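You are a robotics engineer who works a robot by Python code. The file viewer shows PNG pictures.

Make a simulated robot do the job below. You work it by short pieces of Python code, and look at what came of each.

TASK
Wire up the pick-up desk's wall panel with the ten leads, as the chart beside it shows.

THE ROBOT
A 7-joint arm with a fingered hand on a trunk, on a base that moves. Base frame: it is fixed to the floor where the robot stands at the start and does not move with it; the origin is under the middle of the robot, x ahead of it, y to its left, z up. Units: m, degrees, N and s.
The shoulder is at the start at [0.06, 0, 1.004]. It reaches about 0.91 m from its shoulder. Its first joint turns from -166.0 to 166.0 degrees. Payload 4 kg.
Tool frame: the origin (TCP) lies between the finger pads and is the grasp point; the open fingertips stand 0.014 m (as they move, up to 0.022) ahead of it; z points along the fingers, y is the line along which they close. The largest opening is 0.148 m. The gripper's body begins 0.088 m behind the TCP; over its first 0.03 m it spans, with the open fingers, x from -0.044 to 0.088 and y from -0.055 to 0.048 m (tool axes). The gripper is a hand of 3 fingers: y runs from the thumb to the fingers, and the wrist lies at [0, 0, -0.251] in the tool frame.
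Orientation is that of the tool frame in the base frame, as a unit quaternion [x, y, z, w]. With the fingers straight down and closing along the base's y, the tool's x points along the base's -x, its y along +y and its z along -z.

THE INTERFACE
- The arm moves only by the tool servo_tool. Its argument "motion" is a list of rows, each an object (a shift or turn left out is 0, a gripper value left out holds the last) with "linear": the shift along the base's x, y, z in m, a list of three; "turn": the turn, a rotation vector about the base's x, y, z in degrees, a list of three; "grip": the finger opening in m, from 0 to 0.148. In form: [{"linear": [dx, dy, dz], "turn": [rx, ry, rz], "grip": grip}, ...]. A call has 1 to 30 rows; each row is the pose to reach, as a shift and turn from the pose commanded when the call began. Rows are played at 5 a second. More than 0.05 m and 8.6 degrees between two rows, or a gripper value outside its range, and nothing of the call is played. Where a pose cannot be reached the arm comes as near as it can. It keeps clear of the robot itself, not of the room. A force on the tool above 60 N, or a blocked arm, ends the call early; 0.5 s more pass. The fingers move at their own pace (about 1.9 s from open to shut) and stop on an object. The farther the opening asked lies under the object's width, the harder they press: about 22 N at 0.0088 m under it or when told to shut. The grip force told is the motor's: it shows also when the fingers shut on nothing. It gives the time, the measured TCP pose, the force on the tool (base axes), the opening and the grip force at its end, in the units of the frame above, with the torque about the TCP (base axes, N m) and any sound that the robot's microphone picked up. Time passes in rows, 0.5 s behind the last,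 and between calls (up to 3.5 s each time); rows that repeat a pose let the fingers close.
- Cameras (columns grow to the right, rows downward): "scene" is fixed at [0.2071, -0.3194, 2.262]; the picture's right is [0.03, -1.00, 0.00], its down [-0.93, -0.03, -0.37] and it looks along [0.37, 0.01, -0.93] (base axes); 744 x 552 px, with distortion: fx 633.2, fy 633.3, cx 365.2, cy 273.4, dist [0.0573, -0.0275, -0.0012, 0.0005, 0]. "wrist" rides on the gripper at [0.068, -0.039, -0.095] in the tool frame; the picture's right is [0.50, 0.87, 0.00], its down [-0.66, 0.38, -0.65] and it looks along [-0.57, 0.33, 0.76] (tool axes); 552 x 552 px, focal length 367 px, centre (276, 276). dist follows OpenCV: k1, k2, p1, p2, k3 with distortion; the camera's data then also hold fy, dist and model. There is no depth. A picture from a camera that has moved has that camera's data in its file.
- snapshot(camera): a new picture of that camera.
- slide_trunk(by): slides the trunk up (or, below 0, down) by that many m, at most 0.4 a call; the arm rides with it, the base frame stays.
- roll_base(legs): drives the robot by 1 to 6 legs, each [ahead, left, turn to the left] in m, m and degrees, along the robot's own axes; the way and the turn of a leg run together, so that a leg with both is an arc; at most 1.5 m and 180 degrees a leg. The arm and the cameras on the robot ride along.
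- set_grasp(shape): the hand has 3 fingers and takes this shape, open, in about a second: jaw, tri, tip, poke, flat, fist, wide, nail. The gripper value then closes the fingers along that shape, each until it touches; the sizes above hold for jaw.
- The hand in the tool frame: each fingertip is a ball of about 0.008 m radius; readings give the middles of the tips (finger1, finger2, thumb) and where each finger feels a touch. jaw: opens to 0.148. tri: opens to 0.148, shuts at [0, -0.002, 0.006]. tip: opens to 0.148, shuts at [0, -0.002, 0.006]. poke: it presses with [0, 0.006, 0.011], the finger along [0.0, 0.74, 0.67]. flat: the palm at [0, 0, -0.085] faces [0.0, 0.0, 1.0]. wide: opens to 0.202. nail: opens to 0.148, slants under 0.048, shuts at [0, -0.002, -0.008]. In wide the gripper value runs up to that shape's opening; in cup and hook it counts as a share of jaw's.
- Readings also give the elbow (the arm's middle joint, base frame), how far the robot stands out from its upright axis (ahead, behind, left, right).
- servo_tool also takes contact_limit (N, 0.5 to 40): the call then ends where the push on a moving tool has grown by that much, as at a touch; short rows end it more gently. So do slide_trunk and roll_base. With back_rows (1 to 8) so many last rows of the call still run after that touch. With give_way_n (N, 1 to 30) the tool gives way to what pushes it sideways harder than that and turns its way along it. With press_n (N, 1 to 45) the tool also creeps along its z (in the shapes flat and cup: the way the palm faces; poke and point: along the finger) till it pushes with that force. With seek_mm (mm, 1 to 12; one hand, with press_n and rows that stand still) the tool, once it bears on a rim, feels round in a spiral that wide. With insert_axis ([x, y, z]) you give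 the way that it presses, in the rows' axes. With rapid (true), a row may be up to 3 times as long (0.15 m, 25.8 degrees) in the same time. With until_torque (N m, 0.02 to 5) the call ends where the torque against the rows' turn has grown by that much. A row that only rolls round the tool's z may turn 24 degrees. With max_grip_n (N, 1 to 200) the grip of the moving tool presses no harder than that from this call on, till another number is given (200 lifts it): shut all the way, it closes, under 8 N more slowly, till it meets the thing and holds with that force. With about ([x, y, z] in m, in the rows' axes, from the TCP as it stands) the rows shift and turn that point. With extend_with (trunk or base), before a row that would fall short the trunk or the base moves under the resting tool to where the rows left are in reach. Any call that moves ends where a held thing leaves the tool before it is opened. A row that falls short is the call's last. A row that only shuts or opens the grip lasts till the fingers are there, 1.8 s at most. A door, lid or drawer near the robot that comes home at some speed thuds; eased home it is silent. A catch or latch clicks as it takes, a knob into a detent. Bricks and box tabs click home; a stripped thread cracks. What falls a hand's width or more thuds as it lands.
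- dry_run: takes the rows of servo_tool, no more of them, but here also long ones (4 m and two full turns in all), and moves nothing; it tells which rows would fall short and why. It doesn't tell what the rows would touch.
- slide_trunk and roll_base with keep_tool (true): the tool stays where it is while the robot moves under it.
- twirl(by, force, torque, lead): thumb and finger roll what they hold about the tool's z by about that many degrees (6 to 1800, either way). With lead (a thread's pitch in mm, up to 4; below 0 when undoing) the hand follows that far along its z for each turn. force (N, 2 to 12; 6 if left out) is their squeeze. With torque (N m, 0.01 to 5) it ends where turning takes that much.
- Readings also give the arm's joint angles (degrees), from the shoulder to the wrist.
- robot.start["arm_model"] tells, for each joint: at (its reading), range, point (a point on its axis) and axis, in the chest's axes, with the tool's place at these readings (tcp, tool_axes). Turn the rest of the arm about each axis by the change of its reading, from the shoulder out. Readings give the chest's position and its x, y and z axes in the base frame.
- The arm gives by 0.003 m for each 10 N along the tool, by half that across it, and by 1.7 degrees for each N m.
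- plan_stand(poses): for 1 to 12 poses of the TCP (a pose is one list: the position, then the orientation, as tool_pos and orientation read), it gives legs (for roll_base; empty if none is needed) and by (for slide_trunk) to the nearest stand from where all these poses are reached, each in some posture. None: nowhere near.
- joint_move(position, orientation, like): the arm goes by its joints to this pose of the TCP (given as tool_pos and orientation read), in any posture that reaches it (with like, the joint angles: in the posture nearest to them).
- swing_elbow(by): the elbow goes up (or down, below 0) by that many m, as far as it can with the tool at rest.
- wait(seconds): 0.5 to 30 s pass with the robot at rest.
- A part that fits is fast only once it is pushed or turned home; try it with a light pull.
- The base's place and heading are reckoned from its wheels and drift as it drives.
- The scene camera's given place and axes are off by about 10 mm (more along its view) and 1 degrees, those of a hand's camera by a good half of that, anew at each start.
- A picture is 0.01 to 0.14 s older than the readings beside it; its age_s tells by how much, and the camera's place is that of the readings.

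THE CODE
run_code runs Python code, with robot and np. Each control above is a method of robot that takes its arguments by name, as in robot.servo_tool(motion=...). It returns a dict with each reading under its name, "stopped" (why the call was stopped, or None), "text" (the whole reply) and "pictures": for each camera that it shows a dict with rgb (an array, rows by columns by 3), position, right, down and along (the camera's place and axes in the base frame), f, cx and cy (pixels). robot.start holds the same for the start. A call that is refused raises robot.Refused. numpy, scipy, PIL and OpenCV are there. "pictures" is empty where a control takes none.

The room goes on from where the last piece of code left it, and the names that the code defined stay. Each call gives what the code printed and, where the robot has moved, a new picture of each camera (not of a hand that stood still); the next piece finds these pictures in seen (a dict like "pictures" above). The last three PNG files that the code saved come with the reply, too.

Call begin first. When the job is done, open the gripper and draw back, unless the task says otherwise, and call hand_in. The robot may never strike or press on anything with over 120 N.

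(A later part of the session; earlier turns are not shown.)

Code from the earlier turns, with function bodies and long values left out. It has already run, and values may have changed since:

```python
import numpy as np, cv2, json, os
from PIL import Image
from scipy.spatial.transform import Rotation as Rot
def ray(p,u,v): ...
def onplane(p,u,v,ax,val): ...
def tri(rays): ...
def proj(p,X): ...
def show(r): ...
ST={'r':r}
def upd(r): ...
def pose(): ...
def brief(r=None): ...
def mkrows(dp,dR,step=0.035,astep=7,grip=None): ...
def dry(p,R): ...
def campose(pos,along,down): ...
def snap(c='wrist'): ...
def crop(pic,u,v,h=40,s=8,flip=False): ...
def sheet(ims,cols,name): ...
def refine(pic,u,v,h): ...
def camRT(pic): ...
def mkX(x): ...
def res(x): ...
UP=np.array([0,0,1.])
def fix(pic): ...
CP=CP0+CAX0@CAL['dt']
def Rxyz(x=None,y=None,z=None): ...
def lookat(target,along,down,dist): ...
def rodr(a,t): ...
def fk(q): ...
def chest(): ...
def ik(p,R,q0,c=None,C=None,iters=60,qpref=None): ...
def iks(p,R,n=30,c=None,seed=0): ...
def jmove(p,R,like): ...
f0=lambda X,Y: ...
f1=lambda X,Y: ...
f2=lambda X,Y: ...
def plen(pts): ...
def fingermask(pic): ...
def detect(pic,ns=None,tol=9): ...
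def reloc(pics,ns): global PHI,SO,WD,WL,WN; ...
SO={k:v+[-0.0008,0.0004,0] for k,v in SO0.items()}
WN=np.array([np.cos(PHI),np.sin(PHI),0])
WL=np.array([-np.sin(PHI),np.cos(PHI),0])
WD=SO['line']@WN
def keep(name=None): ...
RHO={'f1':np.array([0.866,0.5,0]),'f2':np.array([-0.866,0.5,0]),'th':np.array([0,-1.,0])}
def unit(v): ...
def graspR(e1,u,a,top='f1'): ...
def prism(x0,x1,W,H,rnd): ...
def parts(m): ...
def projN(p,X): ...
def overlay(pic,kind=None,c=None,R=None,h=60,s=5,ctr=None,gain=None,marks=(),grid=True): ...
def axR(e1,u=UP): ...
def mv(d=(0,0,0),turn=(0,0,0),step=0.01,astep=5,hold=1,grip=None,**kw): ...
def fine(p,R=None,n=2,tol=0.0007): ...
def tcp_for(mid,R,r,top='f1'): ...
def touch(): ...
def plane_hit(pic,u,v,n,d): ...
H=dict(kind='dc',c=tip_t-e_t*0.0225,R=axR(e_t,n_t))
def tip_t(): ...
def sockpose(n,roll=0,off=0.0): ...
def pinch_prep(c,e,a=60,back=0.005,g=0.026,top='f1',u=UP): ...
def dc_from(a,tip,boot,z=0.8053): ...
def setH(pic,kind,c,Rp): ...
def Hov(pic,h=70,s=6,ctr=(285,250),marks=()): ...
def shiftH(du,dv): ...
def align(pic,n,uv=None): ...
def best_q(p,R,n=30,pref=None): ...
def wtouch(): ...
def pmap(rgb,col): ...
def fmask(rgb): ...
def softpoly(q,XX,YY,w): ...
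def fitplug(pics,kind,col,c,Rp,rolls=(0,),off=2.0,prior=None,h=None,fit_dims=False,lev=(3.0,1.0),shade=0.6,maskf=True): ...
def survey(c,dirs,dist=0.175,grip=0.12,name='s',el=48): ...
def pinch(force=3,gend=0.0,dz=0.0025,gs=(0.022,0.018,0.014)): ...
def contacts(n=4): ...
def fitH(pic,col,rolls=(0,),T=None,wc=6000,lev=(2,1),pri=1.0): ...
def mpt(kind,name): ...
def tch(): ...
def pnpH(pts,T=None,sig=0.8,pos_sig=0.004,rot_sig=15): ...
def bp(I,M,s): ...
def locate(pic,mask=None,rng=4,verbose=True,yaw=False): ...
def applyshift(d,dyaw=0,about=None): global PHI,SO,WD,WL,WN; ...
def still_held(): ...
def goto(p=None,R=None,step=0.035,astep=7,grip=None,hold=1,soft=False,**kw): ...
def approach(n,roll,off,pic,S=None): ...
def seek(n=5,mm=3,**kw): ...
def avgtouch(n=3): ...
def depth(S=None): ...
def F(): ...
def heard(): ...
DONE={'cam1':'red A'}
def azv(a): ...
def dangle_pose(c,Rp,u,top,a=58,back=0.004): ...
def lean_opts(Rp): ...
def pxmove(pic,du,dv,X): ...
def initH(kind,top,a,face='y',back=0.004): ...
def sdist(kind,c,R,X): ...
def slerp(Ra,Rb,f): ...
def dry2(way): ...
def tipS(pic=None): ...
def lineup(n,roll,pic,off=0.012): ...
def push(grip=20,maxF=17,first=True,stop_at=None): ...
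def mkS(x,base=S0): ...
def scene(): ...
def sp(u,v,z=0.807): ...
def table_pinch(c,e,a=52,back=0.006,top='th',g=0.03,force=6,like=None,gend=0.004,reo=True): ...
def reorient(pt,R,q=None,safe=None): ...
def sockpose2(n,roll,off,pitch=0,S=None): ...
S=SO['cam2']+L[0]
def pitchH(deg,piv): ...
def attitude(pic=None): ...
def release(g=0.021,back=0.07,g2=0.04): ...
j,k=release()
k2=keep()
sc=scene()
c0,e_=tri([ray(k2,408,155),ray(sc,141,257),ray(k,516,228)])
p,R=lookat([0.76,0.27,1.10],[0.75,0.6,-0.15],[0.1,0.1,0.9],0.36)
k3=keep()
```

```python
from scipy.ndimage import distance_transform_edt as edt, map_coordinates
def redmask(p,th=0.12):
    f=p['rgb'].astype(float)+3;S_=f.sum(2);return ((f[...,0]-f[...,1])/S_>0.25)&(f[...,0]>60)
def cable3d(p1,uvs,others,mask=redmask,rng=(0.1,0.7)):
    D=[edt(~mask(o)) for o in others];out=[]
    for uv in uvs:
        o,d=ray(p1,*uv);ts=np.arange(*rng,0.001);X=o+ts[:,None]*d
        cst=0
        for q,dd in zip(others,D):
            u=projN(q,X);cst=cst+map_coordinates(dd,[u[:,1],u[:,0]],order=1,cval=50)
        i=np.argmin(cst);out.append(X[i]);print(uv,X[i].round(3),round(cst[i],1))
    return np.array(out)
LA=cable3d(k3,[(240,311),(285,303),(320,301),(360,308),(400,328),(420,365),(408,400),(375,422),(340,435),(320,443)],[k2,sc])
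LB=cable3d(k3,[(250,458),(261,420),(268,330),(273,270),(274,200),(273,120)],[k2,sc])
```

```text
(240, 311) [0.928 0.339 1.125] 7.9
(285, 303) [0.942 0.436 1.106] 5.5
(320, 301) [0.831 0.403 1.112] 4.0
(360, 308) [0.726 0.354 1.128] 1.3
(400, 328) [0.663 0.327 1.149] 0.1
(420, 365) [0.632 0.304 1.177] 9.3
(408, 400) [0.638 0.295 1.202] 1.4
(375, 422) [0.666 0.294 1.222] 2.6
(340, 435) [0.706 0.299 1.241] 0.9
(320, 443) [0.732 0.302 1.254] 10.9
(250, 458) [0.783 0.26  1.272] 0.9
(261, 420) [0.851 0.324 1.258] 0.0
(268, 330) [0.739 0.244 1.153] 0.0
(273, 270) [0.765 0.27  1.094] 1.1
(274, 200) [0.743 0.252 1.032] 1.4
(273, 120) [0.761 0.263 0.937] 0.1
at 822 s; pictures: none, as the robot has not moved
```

```python
c0,_=tri([ray(k2,408,155),ray(k3,274,56),ray(k,516,228)]);print(c0,_)
goto([0.58,0.16,1.0],hold=0)
P=survey(c0,[(55,25),(10,25),(-30,25)],dist=0.23,grip=0.10);brief()
sheet([overlay(p,ctr=proj(p,c0),h=60,s=4) for p in P],3,'a.png')
```

```text
[0.762  0.2652 0.8599] [0.003760485840937601, 0.002208690991559301, 0.004562866753909713]
stop None pos [0.6776, 0.3188, 0.9095] q [0.484, 0.851, -0.002, 0.206] F [1.0, 0.4, 0.8] gap 0.0998 gf 0.1 J [-53.3, 57.5, -48.2, 91.8, 37.0, 32.7, -32.8]
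at 831 s; pictures: scene, wrist, a.png
```

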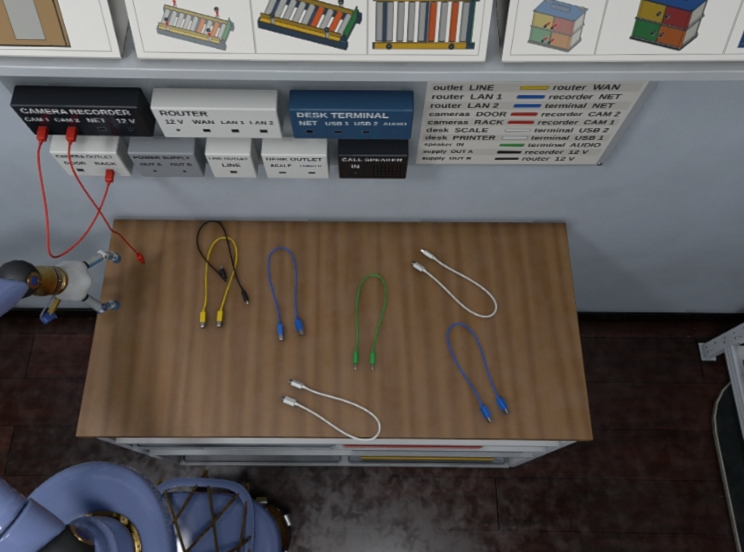

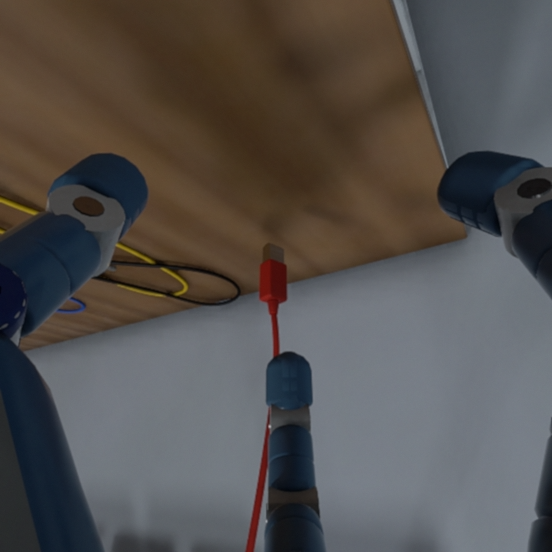

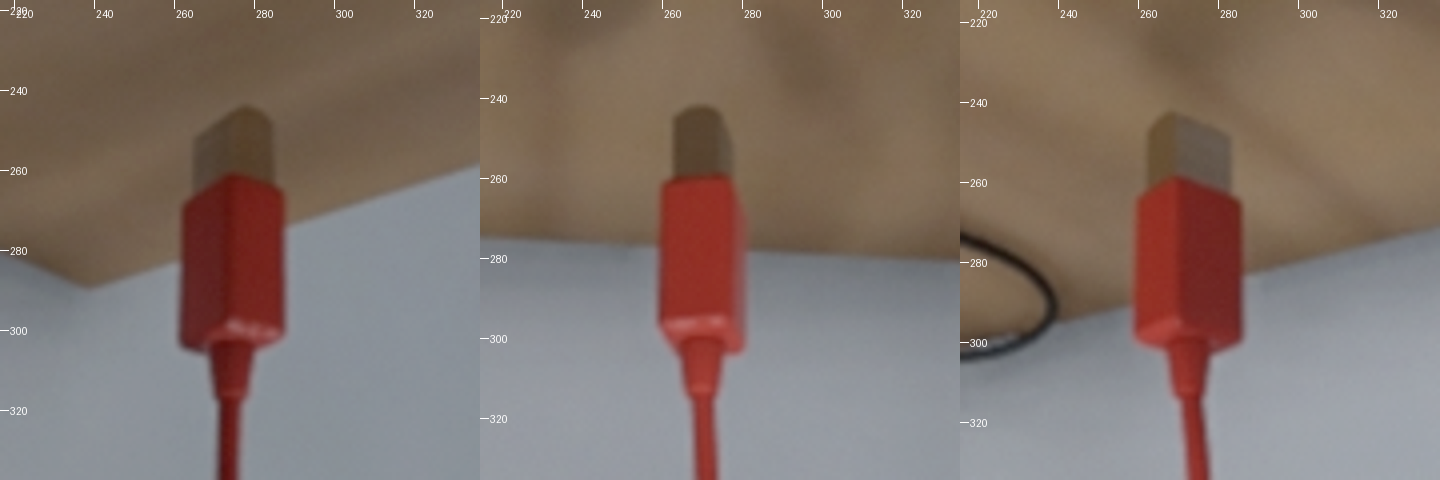

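```python
c1,_=tri([ray(P[0],274.5,282),ray(P[1],270,281),ray(P[2],272.5,281)]);print(c1,_)
c,Rp=fitplug(P,'rj','red',c1,axR(-UP,azv(110)),off=0.6)
sheet([overlay(p,'rj',c,Rp,h=50,s=4) for p in P],3,'a.png')
u=Rp.apply([0,1,0]);u=u*np.sign(-u[0]);print(u)
pg,Rg=dangle_pose(c,Rp,u,'f1',a=58,back=0.004)
print(dry2([(pg+u*0.08+[0,0,0.02],Rg),(pg,Rg)]))
goto(pg+u*0.08+[0,0,0.02],Rg,grip=0.05);goto(pg+u*0.03,Rg,step=0.01);fine(pg,Rg);a=keep();brief()
overlay(a,'rj',c,Rp,h=90,s=4).save('b.png')
```

```text
[0.7622 0.2621 0.8636] [0.00014743423176905132, 0.00027136245561656567, 0.00018475842811502597]
fit c [0.7625 0.2623 0.8641] e [ 0.0063 -0.0001 -1.    ] roll -109.5 off [ 0.5  0.6 -0.6  0.1 -0.2 -0.4] costs [(151, -109)]
[-0.9504 -0.311  -0.0059]
every row is in reach
stop None pos [0.7592, 0.2618, 0.8724] q [-0.394, 0.877, -0.028, 0.275] F [-0.2, 0.8, 0.0] gap 0.0499 gf 0.0 J [6.7, 54.4, 16.0, 89.5, -27.4, 7.0, -112.2]
at 837 s; pictures: scene, wrist, a.png, b.png
```

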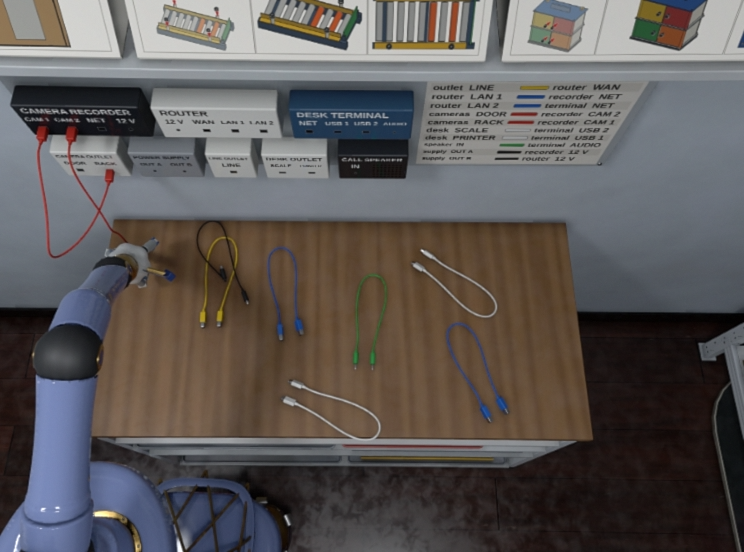

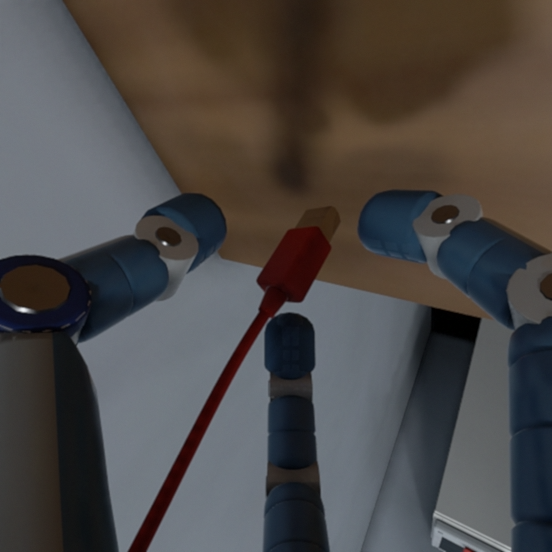

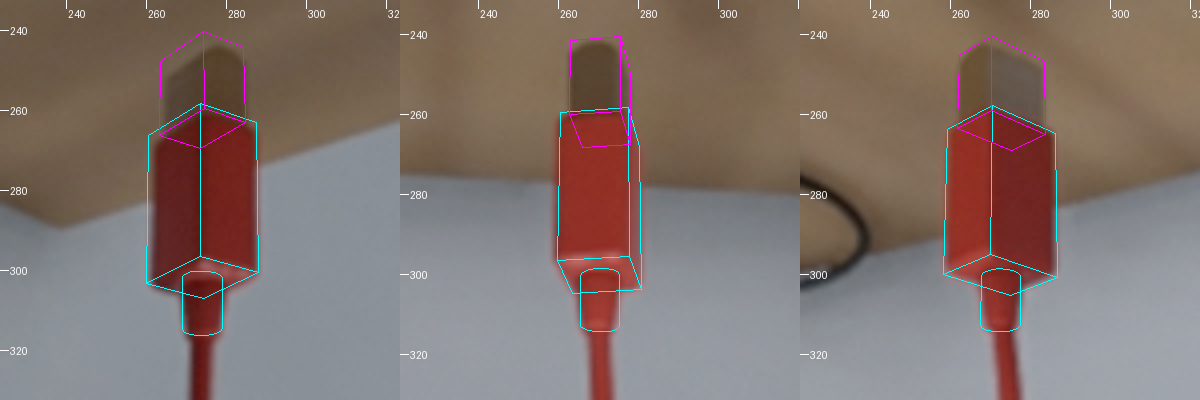

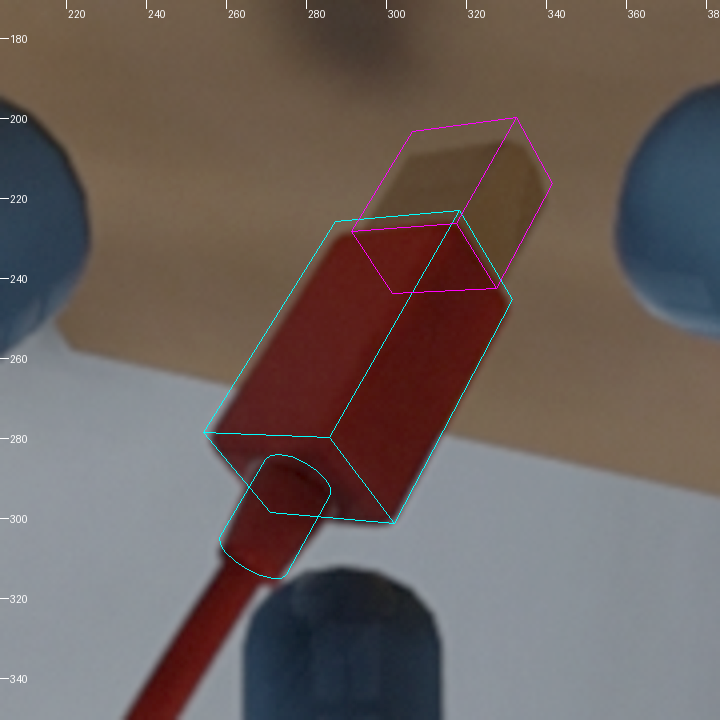

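```python
def close(force=6,gs=(0.04,0.032,0.026,0.021,0.017,0.013),gend=0.0,n=5):
    g0=ST['r']['finger_gap']
    upd(robot.servo_tool(motion=[{'grip':g} for g in gs if g<g0]+[{'grip':gend}]*n,max_grip_n=force));touch()
setH(a,'rj',c,Rp)
close(8);upd(robot.servo_tool(motion=[{'grip':0.0}]*2,max_grip_n=6))
T=avgtouch();a=keep();print(T)
Hov(a,h=65,s=9,ctr=(285,260)).save('a.png')
```

```text
tips [[0.0084, 0.0058, 0.0021], [-0.0105, 0.007, 0.0039], [0.0004, -0.0143, 0.0052]] touch [[0.0035, 0.0038, 0.007], [-0.0093, 0.0005, 0.004], [-0.0013, -0.0085, 0.0054]] gap 0.0178 gf 7.7 F [-0.6, 0.9, -0.3] [0.0, 0.07, 0.13] stop None
[array([0.0042, 0.0029, 0.0066]), array([-0.009,  0.001,  0.004]), array([-0.0017, -0.0086,  0.0046])]
at 844 s; pictures: scene, wrist, a.png
```

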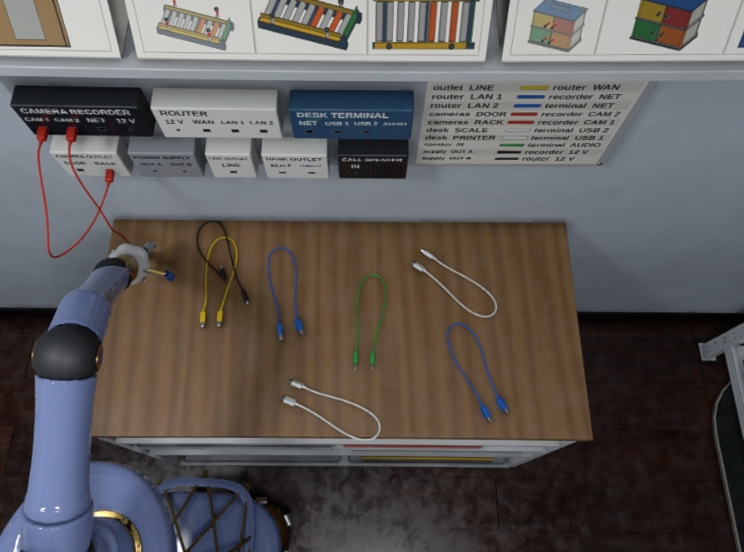

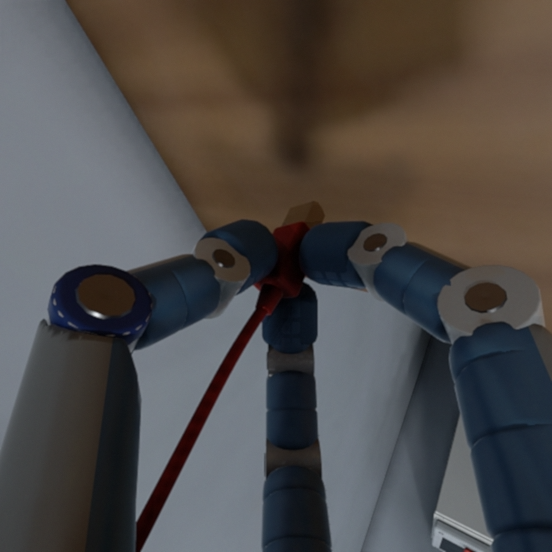

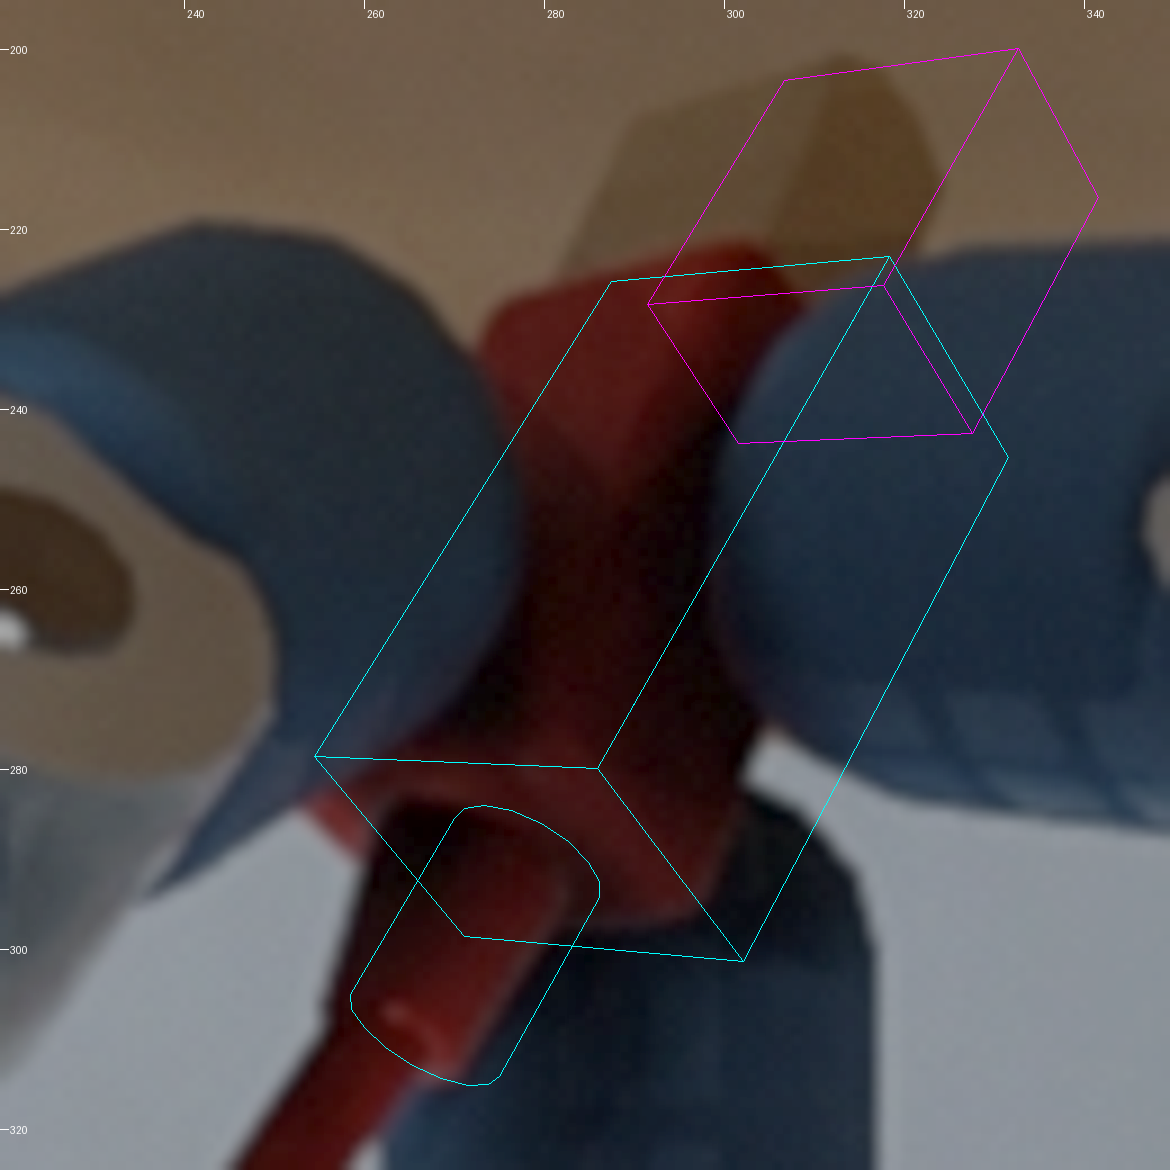

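```python
def normH(top):
    # make plug +y point to the top finger (standing grip)
    if H['R'].apply([0,1,0])@RHO[top]<0: H['R']=H['R']*Rot.from_rotvec([np.pi,0,0])
    print('z toward cam',H['R'].apply([0,0,1])@unit(CP-H['c']))
normH('f1')
sz='+' if H['R'].apply([0,0,1])@(CP-H['c'])>0 else '-';oz='-' if sz=='+' else '+'
pnpH({'f+'+sz:(302.5,221.7),'r+'+sz:(284.5,275),'r-'+sz:(253,283),'r+'+oz:(297,296),'n+'+sz:(312,201.5),'n-'+sz:(290,208),'f-'+sz:(275,229),'boot':(262.5,311)},T)
Hov(a,h=65,s=6,ctr=(285,260)).save('a.png')
for roll in (0,180):
    p,R=sockpose('door',roll,0.03);print(roll,p,R.apply([0,0,1]),'cam',p+R.apply(CP))
```

```text
z toward cam -0.5734538556543047
dx [-2.6 -1.8  2.1 -4.6  3.2 -6.7] sd [0.3 0.2 0.4 1.5 0.6 0.8] res [ 0.8 -0.1 -5.6  3.1 -2.6 -1.4  1.2  0.1  0.9 -0.3 -1.6  0.8  0.2  0.2  3.7 -1.4 -0.3 -0.8 -0.5]
c [-0.0006 -0.0017  0.0108] e [0.3921 0.1635 0.9053] y [ 0.8203  0.3833 -0.4245] contacts [array([-1.2,  7.5,  2. ]), array([-9. , -2.9,  5.8]), array([-7.2, -0.9, -5.9])]
0 [0.7716 0.3116 1.1358] [ 0.9266 -0.3757  0.0161] cam [0.706  0.384  1.0656]
180 [0.7722 0.3001 1.1336] [ 0.8814  0.4721 -0.0161] cam [0.7147 0.2211 1.2038]
at 844 s; pictures: a.png
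```

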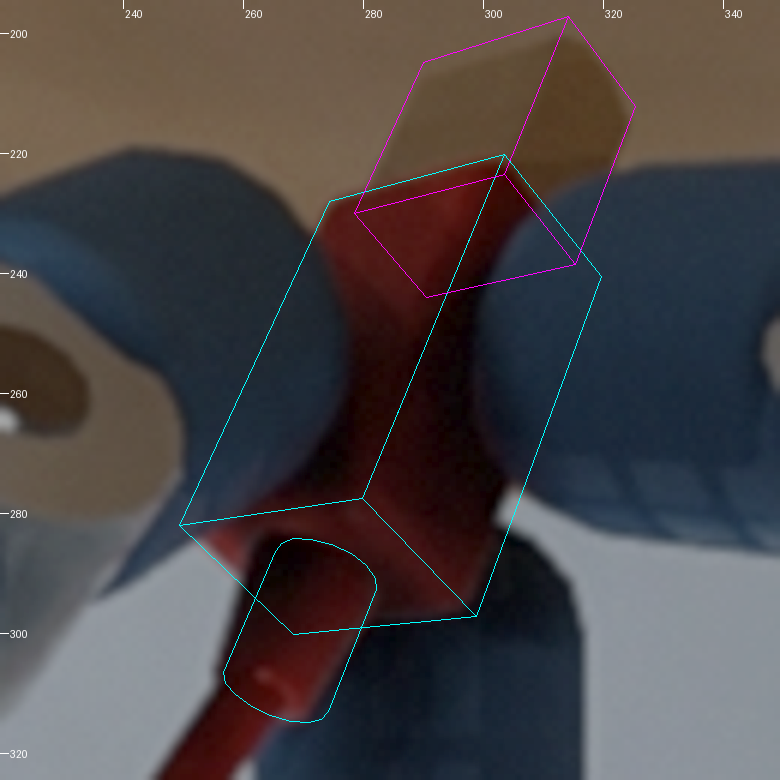

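```python
p0,R0=pose();pS,RS=sockpose('door',0,0.03)
print(np.degrees((RS*R0.inv()).magnitude()),(RS*R0.inv()).as_rotvec(degrees=True))
way=[(np.array([0.75,0.32,0.915]),slerp(R0,RS,0.3)),(np.array([0.74,0.38,0.97]),slerp(R0,RS,0.7)),(np.array([0.74,0.40,1.05]),RS),(np.array([0.75,0.38,1.135]),RS),(pS,RS),(pS+WN*0.045,RS)]
for p,R in way: print(p.round(3),'wrist',(p+R.apply([0,0,-0.251])).round(3),'cam',(p+R.apply(CP)).round(3))
print(dry2(way))
for l in iks(pS,RS,20)[:5]: print(round(l[0]),l[1].round(0))
```

```text
128.94643521063597 [ 91.6255 -49.8062 -75.8374]
[0.75  0.32  0.915] wrist [0.552 0.257 1.056] cam [0.657 0.244 0.909]
[0.74 0.38 0.97] wrist [0.492 0.383 1.007] cam [0.64  0.384 0.903]
[0.74 0.4  1.05] wrist [0.507 0.494 1.046] cam [0.674 0.472 0.98 ]
[0.75  0.38  1.135] wrist [0.517 0.474 1.131] cam [0.684 0.452 1.065]
[0.772 0.312 1.136] wrist [0.539 0.406 1.132] cam [0.706 0.384 1.066]
[0.817 0.314 1.136] wrist [0.584 0.408 1.132] cam [0.751 0.386 1.066]
every row is in reach
47 [-61.  54. -46. 100.  71. -44. -40.]
47 [-42.  45. -19. 100.  62. -60. -49.]
45 [-25.  43.   5. 100.  55. -70. -56.]
40 [ -26.   43.    3.  100. -124.   70.  124.]
34 [ -13.   45.   20.  100. -130.   77.  118.]
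at 844 s; pictures: scene, wrist
```

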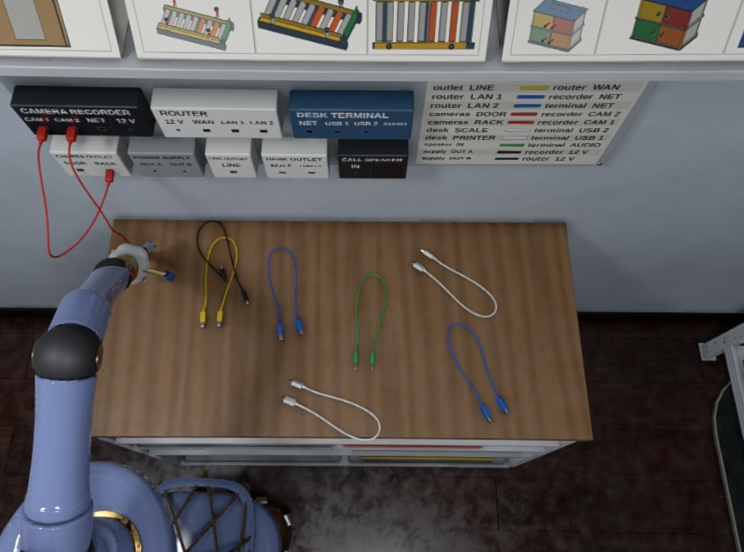

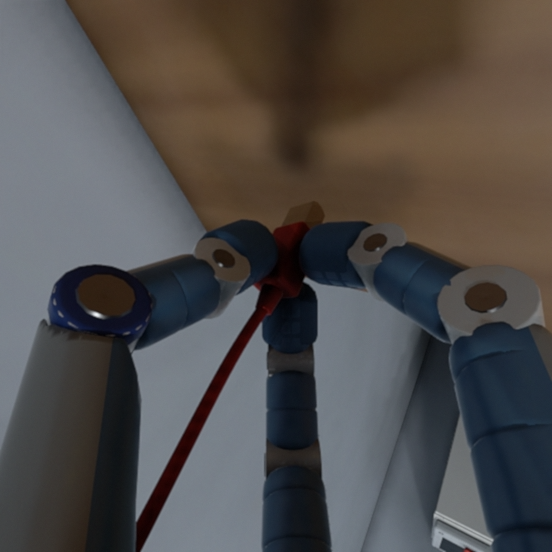

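```python
for p,R in way[:3]:
    goto(p+[0,-0.01,0.015],R,step=0.015,astep=5,hold=0);print(F(),len(tch()),ST['r']['joint angles'])
touch()
```

```text
[-0.9  0.3  0. ] 3 [4.4, 48.4, 16.5, 108.6, -2.8, -30.5, -103.0]
[-0.2 -0.1 -0.7] 3 [-2.7, 58.6, 29.7, 109.3, 22.9, -75.9, -83.6]
[-0.5 -0.3 -0.4] 3 [-8.8, 63.6, 41.4, 94.0, 39.3, -97.4, -69.9]
tips [[0.0102, 0.0054, 0.0031], [-0.0109, 0.0065, 0.0038], [0.0004, -0.015, 0.0049]] touch [[0.0043, 0.0013, 0.0062], [-0.0089, 0.001, 0.0051], [-0.0023, -0.0089, 0.0049]] gap 0.0179 gf 6.1 F [-0.5, -0.3, -0.4] None stop None
at 851 s; pictures: scene, wrist
```

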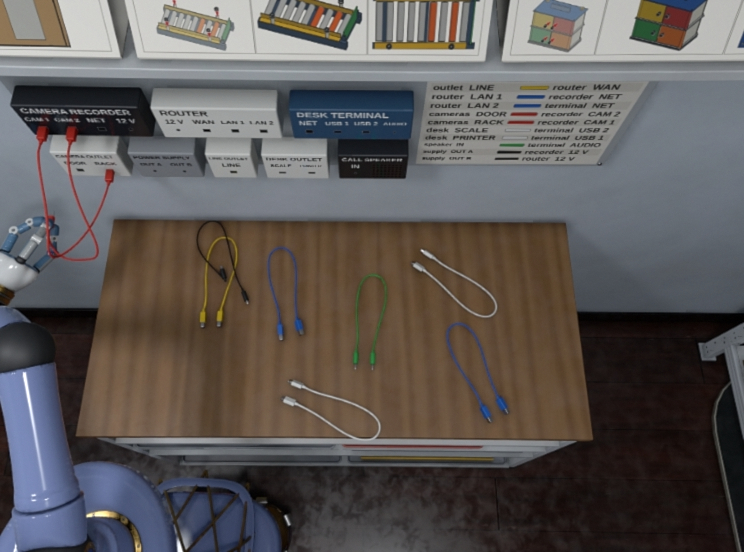

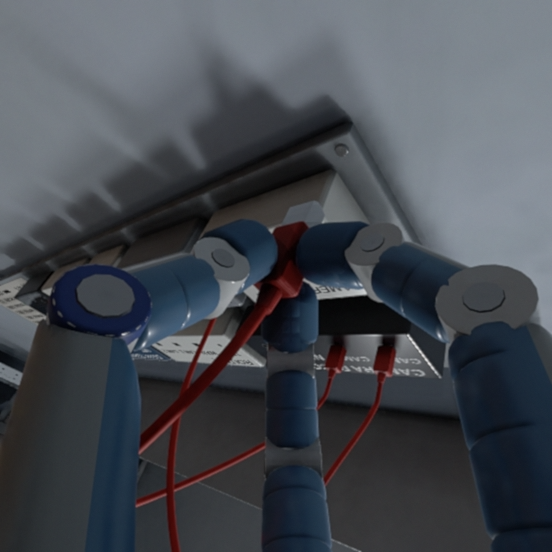

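```python
goto(way[3][0],RS,step=0.015,hold=0);goto(pS,RS,step=0.012,contact_limit=3,soft=True);print(F())
T=avgtouch();a=keep();print(T);L=locate(a,rng=8)
Hov(a,h=70,s=9,ctr=(285,250),marks=[SO['door']+L[0]]).save('a.png');brief()
```

```text
[-0.2 -0.1 -1.1]
[array([0.0039, 0.0021, 0.0059]), array([-0.0092,  0.0011,  0.0042]), array([-0.003 , -0.0086,  0.0048])]
locate n,t,z [ 1.58 -3.01  0.29] ncc 0.51 px 9988
stop None pos [0.774, 0.3101, 1.1367] q [0.485, 0.507, 0.261, 0.663] F [0.2, 0.9, 0.2] gap 0.0178 gf 6.2 J [3.0, 52.1, 43.3, 99.5, 39.6, -87.0, -72.9]
at 857 s; pictures: scene, wrist, a.png
```

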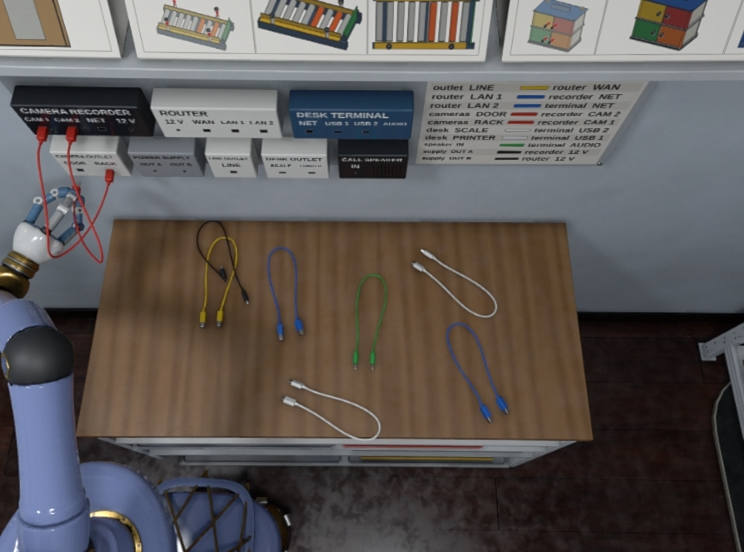

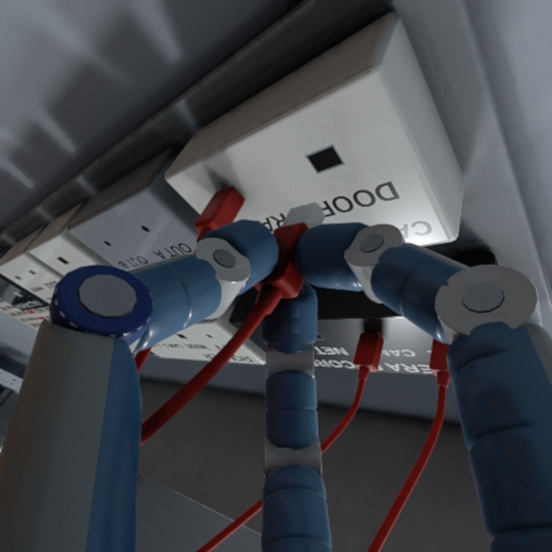

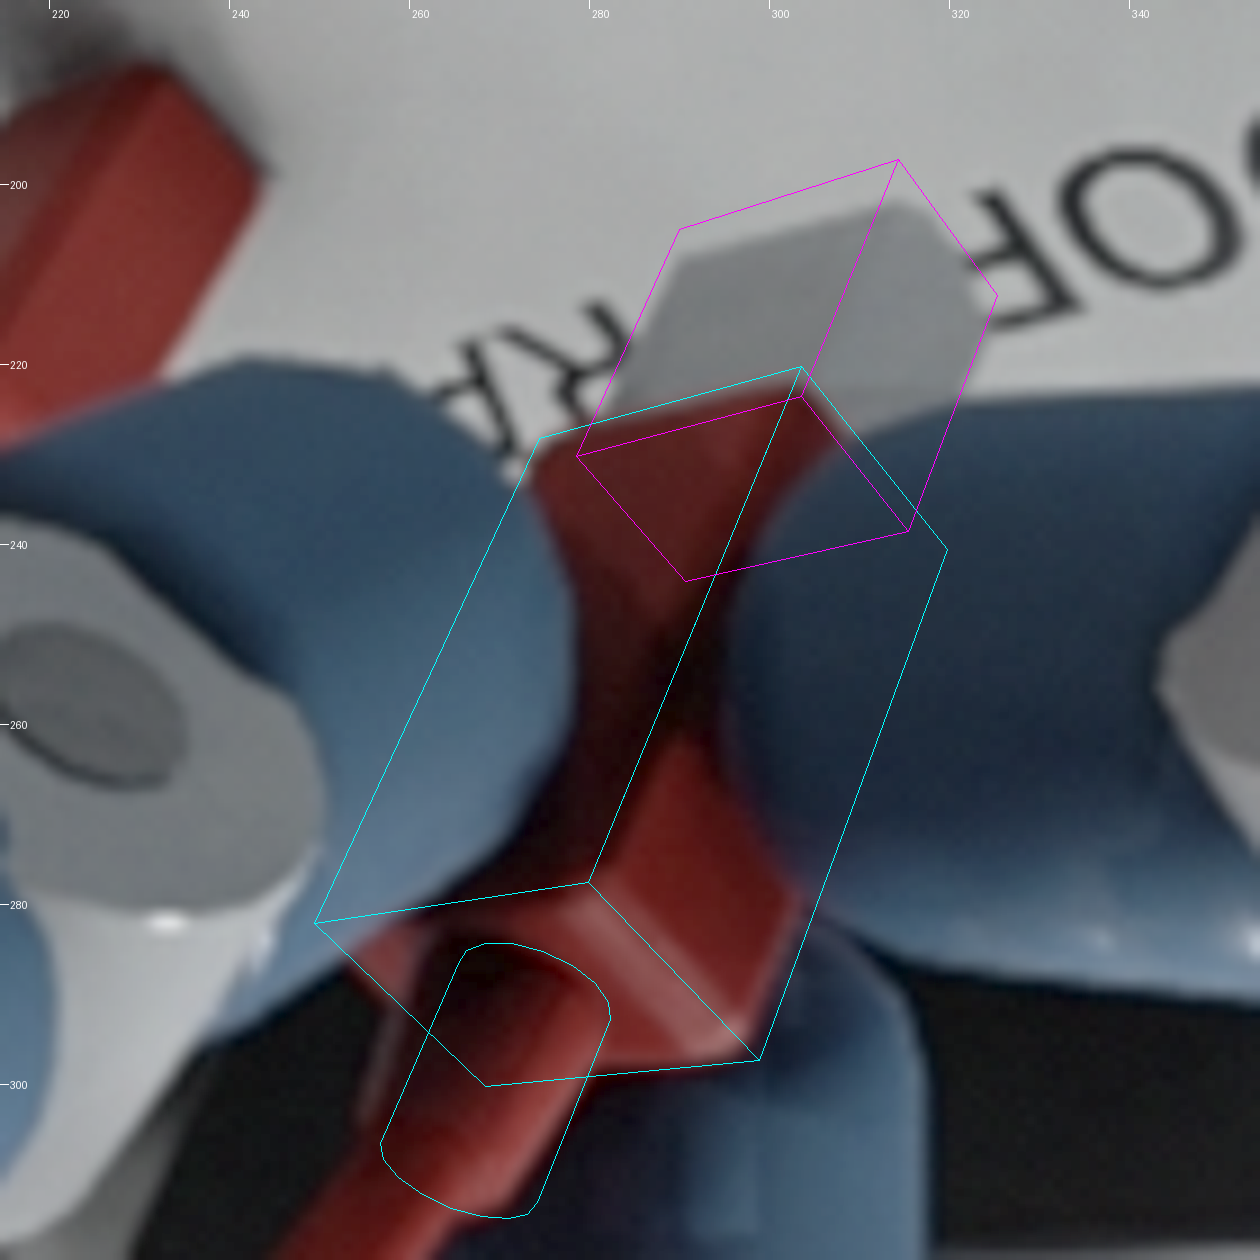

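```python
from scipy.ndimage import label
def darkblob(pic,uv,h=28,frac=0.5):
    u,v=int(uv[0]),int(uv[1]);g=pic['rgb'][v-h:v+h,u-h:u+h].astype(float).mean(2)
    lo,hi=g[h-4:h+5,h-4:h+5].min(),np.percentile(g,70);m=g<lo+(hi-lo)*frac;lb,n=label(m)
    ys,xs=np.where(m);i=np.argmin((ys-h)**2+(xs-h)**2);mm=lb==lb[ys[i],xs[i]]
    ys,xs=np.where(mm);pts=np.array([plane_hit(pic,x+u-h,y+v-h,WN,WD) for x,y in zip(xs,ys)])
    w=np.linalg.norm(pts-pic['position'],axis=1)**3
    C=(pts*w[:,None]).sum(0)/w.sum();t=(pts-C)@WL;z=(pts-C)[:,2]
    print('blob px',len(xs),'size',round(np.sqrt(12*np.mean(t*t))*1000,1),round(np.sqrt(12*np.mean(z*z))*1000,1))
    return C
pnpH({'f+-':(302.5,222),'r+-':(281.5,276.5),'r--':(252.5,285),'r++':(297,296.5),'n+-':(312,202.5),'n--':(290,208.5),'f--':(274.5,229.5),'boot':(263,311)},T)
S=darkblob(a,(324,159));print((S-SO['door'])*1000);r1=ray(a,*proj(a,S))
approach('door',0,0.012,a,S);b=keep();S2=darkblob(b,proj(b,S),h=22);print((S2-SO['door'])*1000)
ST['S']=S2;attitude(b)
Hov(b,h=70,s=6,ctr=(300,230),marks=[S,S2]).save('a.png')
```

```text
dx [-0.3  0.1  0.1 -0.4  0.1  0.2] sd [0.3 0.2 0.4 1.5 0.6 0.7] res [ 0.4  0.3 -2.4  2.1 -2.1 -3.1  0.9  0.1  0.6 -0.9 -1.6  0.9  0.8  0.4  2.8 -0.7 -0.2 -1.1 -0.9]
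c [-0.001  -0.0015  0.011 ] e [0.3958 0.1635 0.9037] y [ 0.8217  0.3764 -0.428 ] contacts [array([-2. ,  7.5,  1.2]), array([-9. , -2.8,  5.6]), array([-7.5, -1.7, -5.7])]
blob px 535 size 13.0 9.1
[ 0.112  -2.1022 -0.6554]
move [16.1  1.  -2.2] [ 0.5 -0.3 -0.2]
blob px 517 size 12.7 8.9
[ 0.0304 -0.5711  0.439 ]
nose yaw(left+) -0.0 pitch(up+) -0.3 roll -0.1 tip [-11.4  -0.2  -0.3]
at 858 s; pictures: scene, wrist, a.png
```

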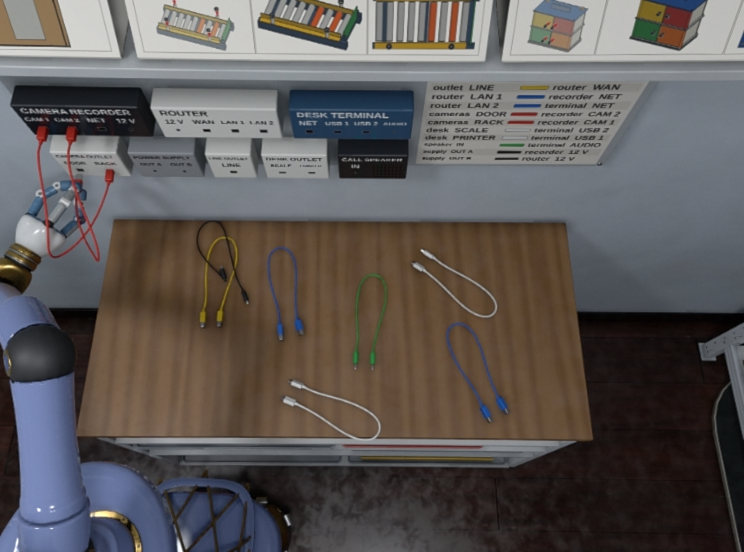

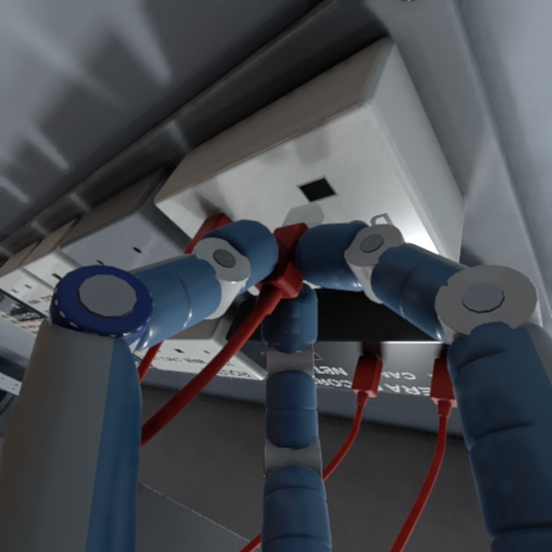

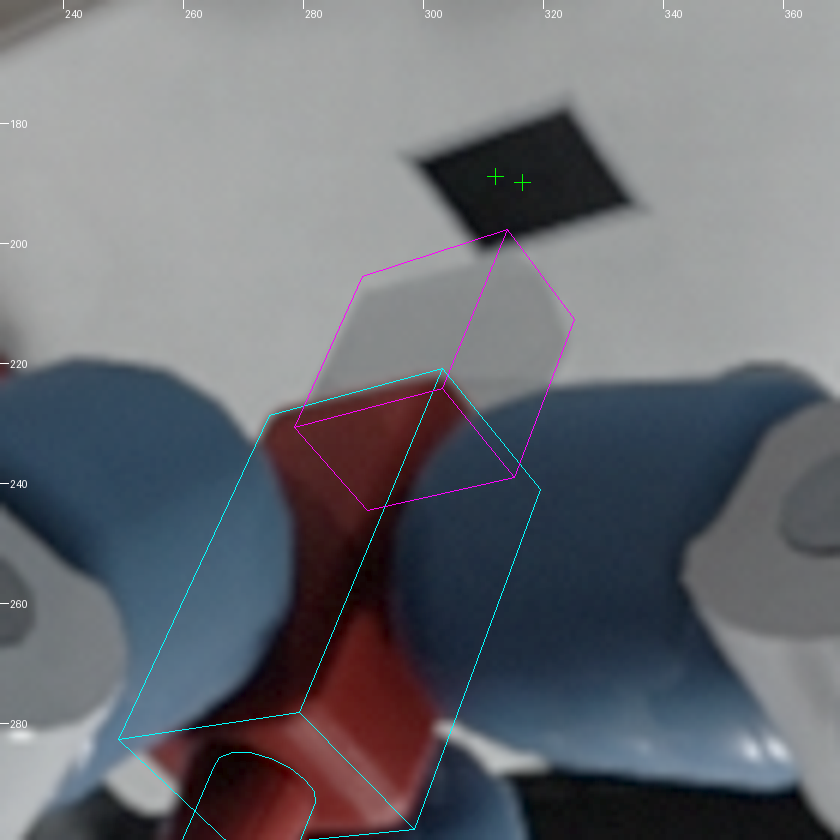

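```python
d=tipS(b);mv((-WL*d[1]-UP*d[2]+WN*(-d[0]-4))/1000,hold=1)
ok,ims=push(maxF=18);touch()
sheet([Hov(i,h=70,s=4,ctr=(300,230)) for i in ims],2,'a.png')
```

```text
touch [ 3.6 -0.9 -0.1] [-1.4 -0.  -0.9] stopped in row 12: the force on the tool
0 [ 4.8 -0.   0.1] [-3.4  2.  -0.5] 20.2 [] 
1 [ 6.   0.4 -0.3] [-6.8  1.4 -0.8] 19.5 [] 
2 [7.9 1.2 0.1] [-6.2  1.6 -0.4] 19.9 [] 
3 [8.2 2.1 0.6] [-7.6  0.4 -0.5] 20.0 [] 
4 [9.  1.8 0.7] [-10.3   0.6  -0.9] 19.6 [] 
5 [10.8  2.2  1. ] [-13.9  -0.6   0.2] 20.2 [] 
6 [10.9  1.7  1.3] [-16.6   0.7  -0.3] 20.0 [] 
7 [15.8  3.2  0.2] [-13.   -0.4   0. ] 19.9 ['heard: snap'] 
seated [15.7  3.1  0.4] [-8.1  2.8 -0.5]
tips [[0.006, 0.003, 0.0009], [-0.0095, 0.0058, 0.003], [-0.0004, -0.0133, 0.0034]] touch [[0.0003, 0.0036, 0.0073], [-0.0076, 0.002, 0.0034], [-0.002, -0.0098, 0.0038]] gap 0.0186 gf 20.2 F [-8.2, 2.4, -0.5] None stop None
at 872 s; pictures: scene, wrist, a.png
```

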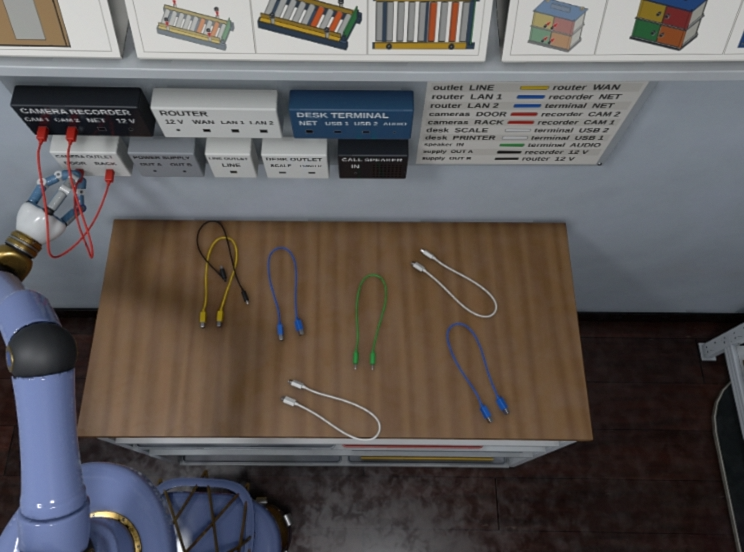

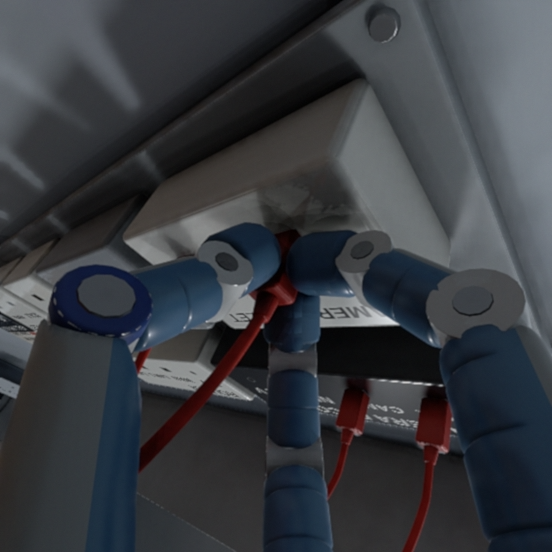

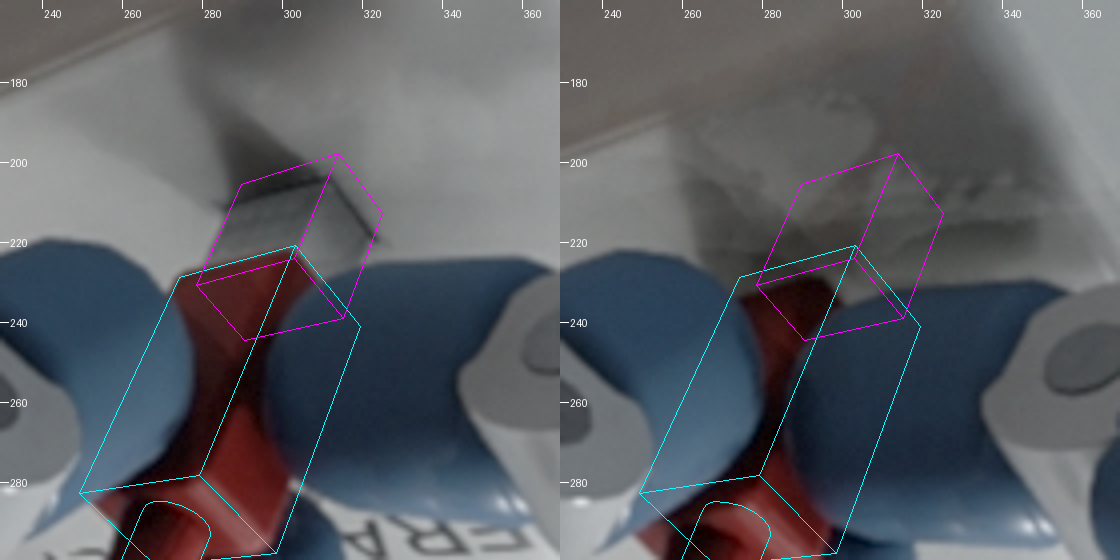

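```python
DONE['door']='red B'
j,k=release(g=0.024,back=0.05)
r=mv([-0.04,0.08,0],step=0.015,contact_limit=3);k2=keep()
sheet([overlay(i,'rj',S2-WN*0.0125,axR(WN),h=75,s=4) for i in (j,k)],2,'a.png')
```

```text
open [0.2 0.5 1.8] [None, [-0.0087, 0.0016, 0.0022], [-0.0038, -0.0091, 0.0048]]
withdrawn None []
at 883 s; pictures: scene, wrist, a.png
```

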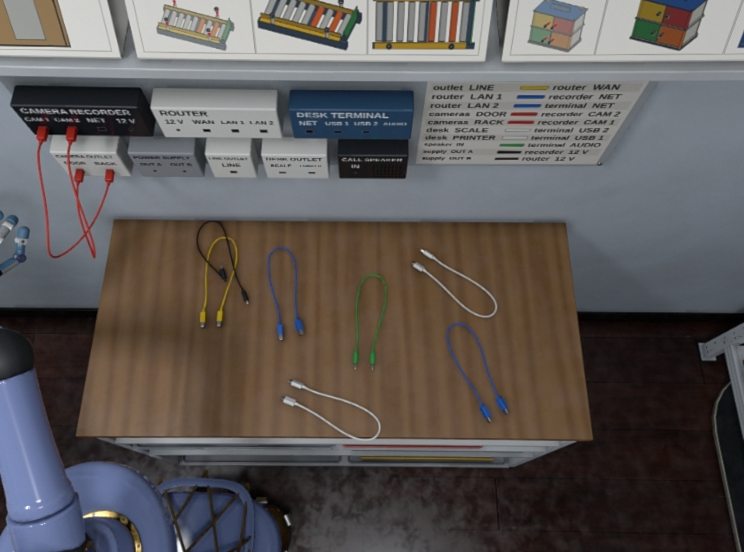

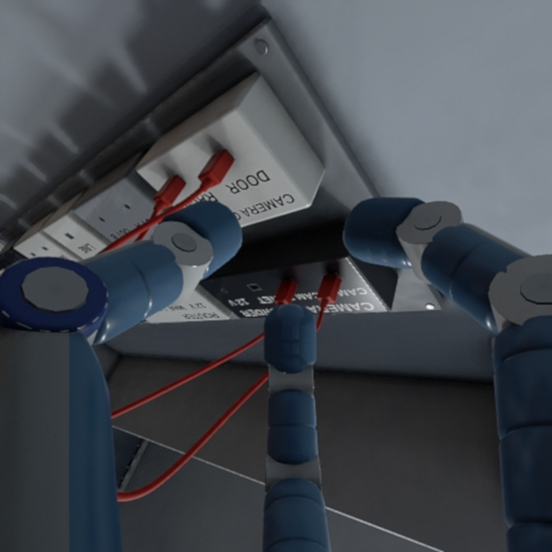

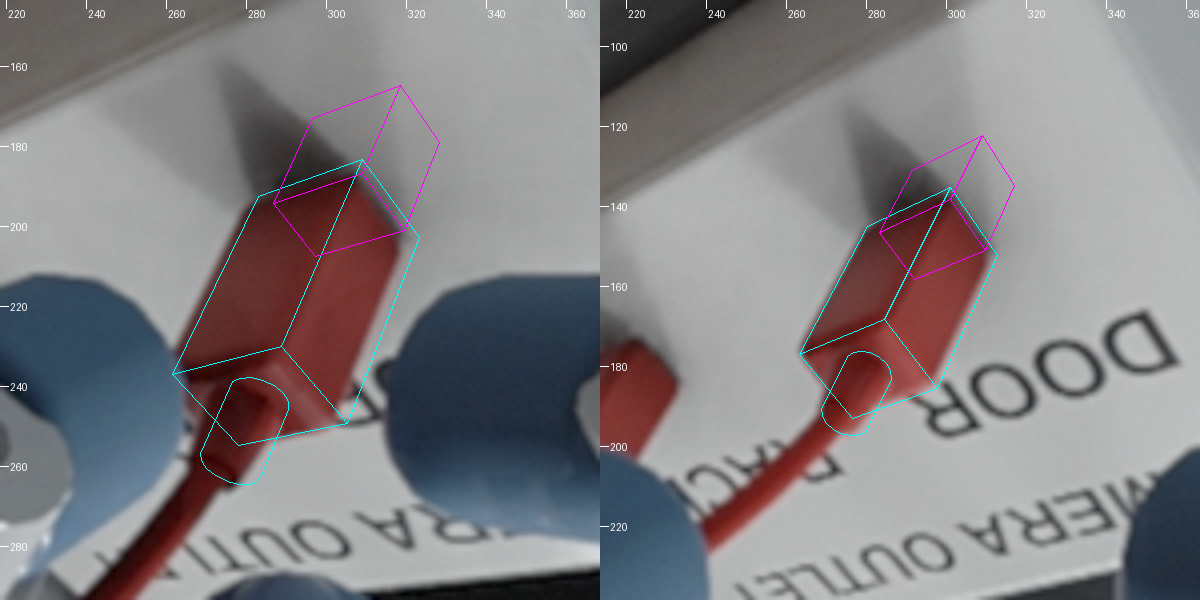

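```python
goto([0.53,0.40,1.10],step=0.03,grip=0.12,max_grip_n=200)
c0=np.array([0.705,0.005,0.806])
p,R=lookat(c0,azv(0)*np.cos(np.radians(60))-UP*np.sin(np.radians(60)),azv(0)*np.sin(np.radians(60))+UP*np.cos(np.radians(60)),0.19)
reorient(p,R,best_q(p,R,pref=[0,40,0,90,0,50,0]),safe=[0.52,0.15,1.0])
r=upd(robot.roll_base(legs=[[0,-0.10,0]]));print(r['robot x, y, heading'])
P=survey(c0,[(0,60),(-45,55),(45,55)],dist=0.19);brief()
sheet([overlay(p,ctr=proj(p,c0),h=70,s=4) for p in P],3,'a.png')
```

```text
J [6.1, 26.6, 2.9, 104.2, -2.2, 60.6, -61.4] 
[0.0607, 0.0736, 0.9]
stop None pos [0.6758, -0.0162, 0.864] q [-0.13, 0.99, -0.034, -0.041] F [0.4, -0.5, 1.0] gap 0.1199 gf 0.0 J [14.0, 59.0, 10.8, 70.7, -17.3, 55.7, -102.0]
at 898 s; pictures: scene, wrist, a.png
```

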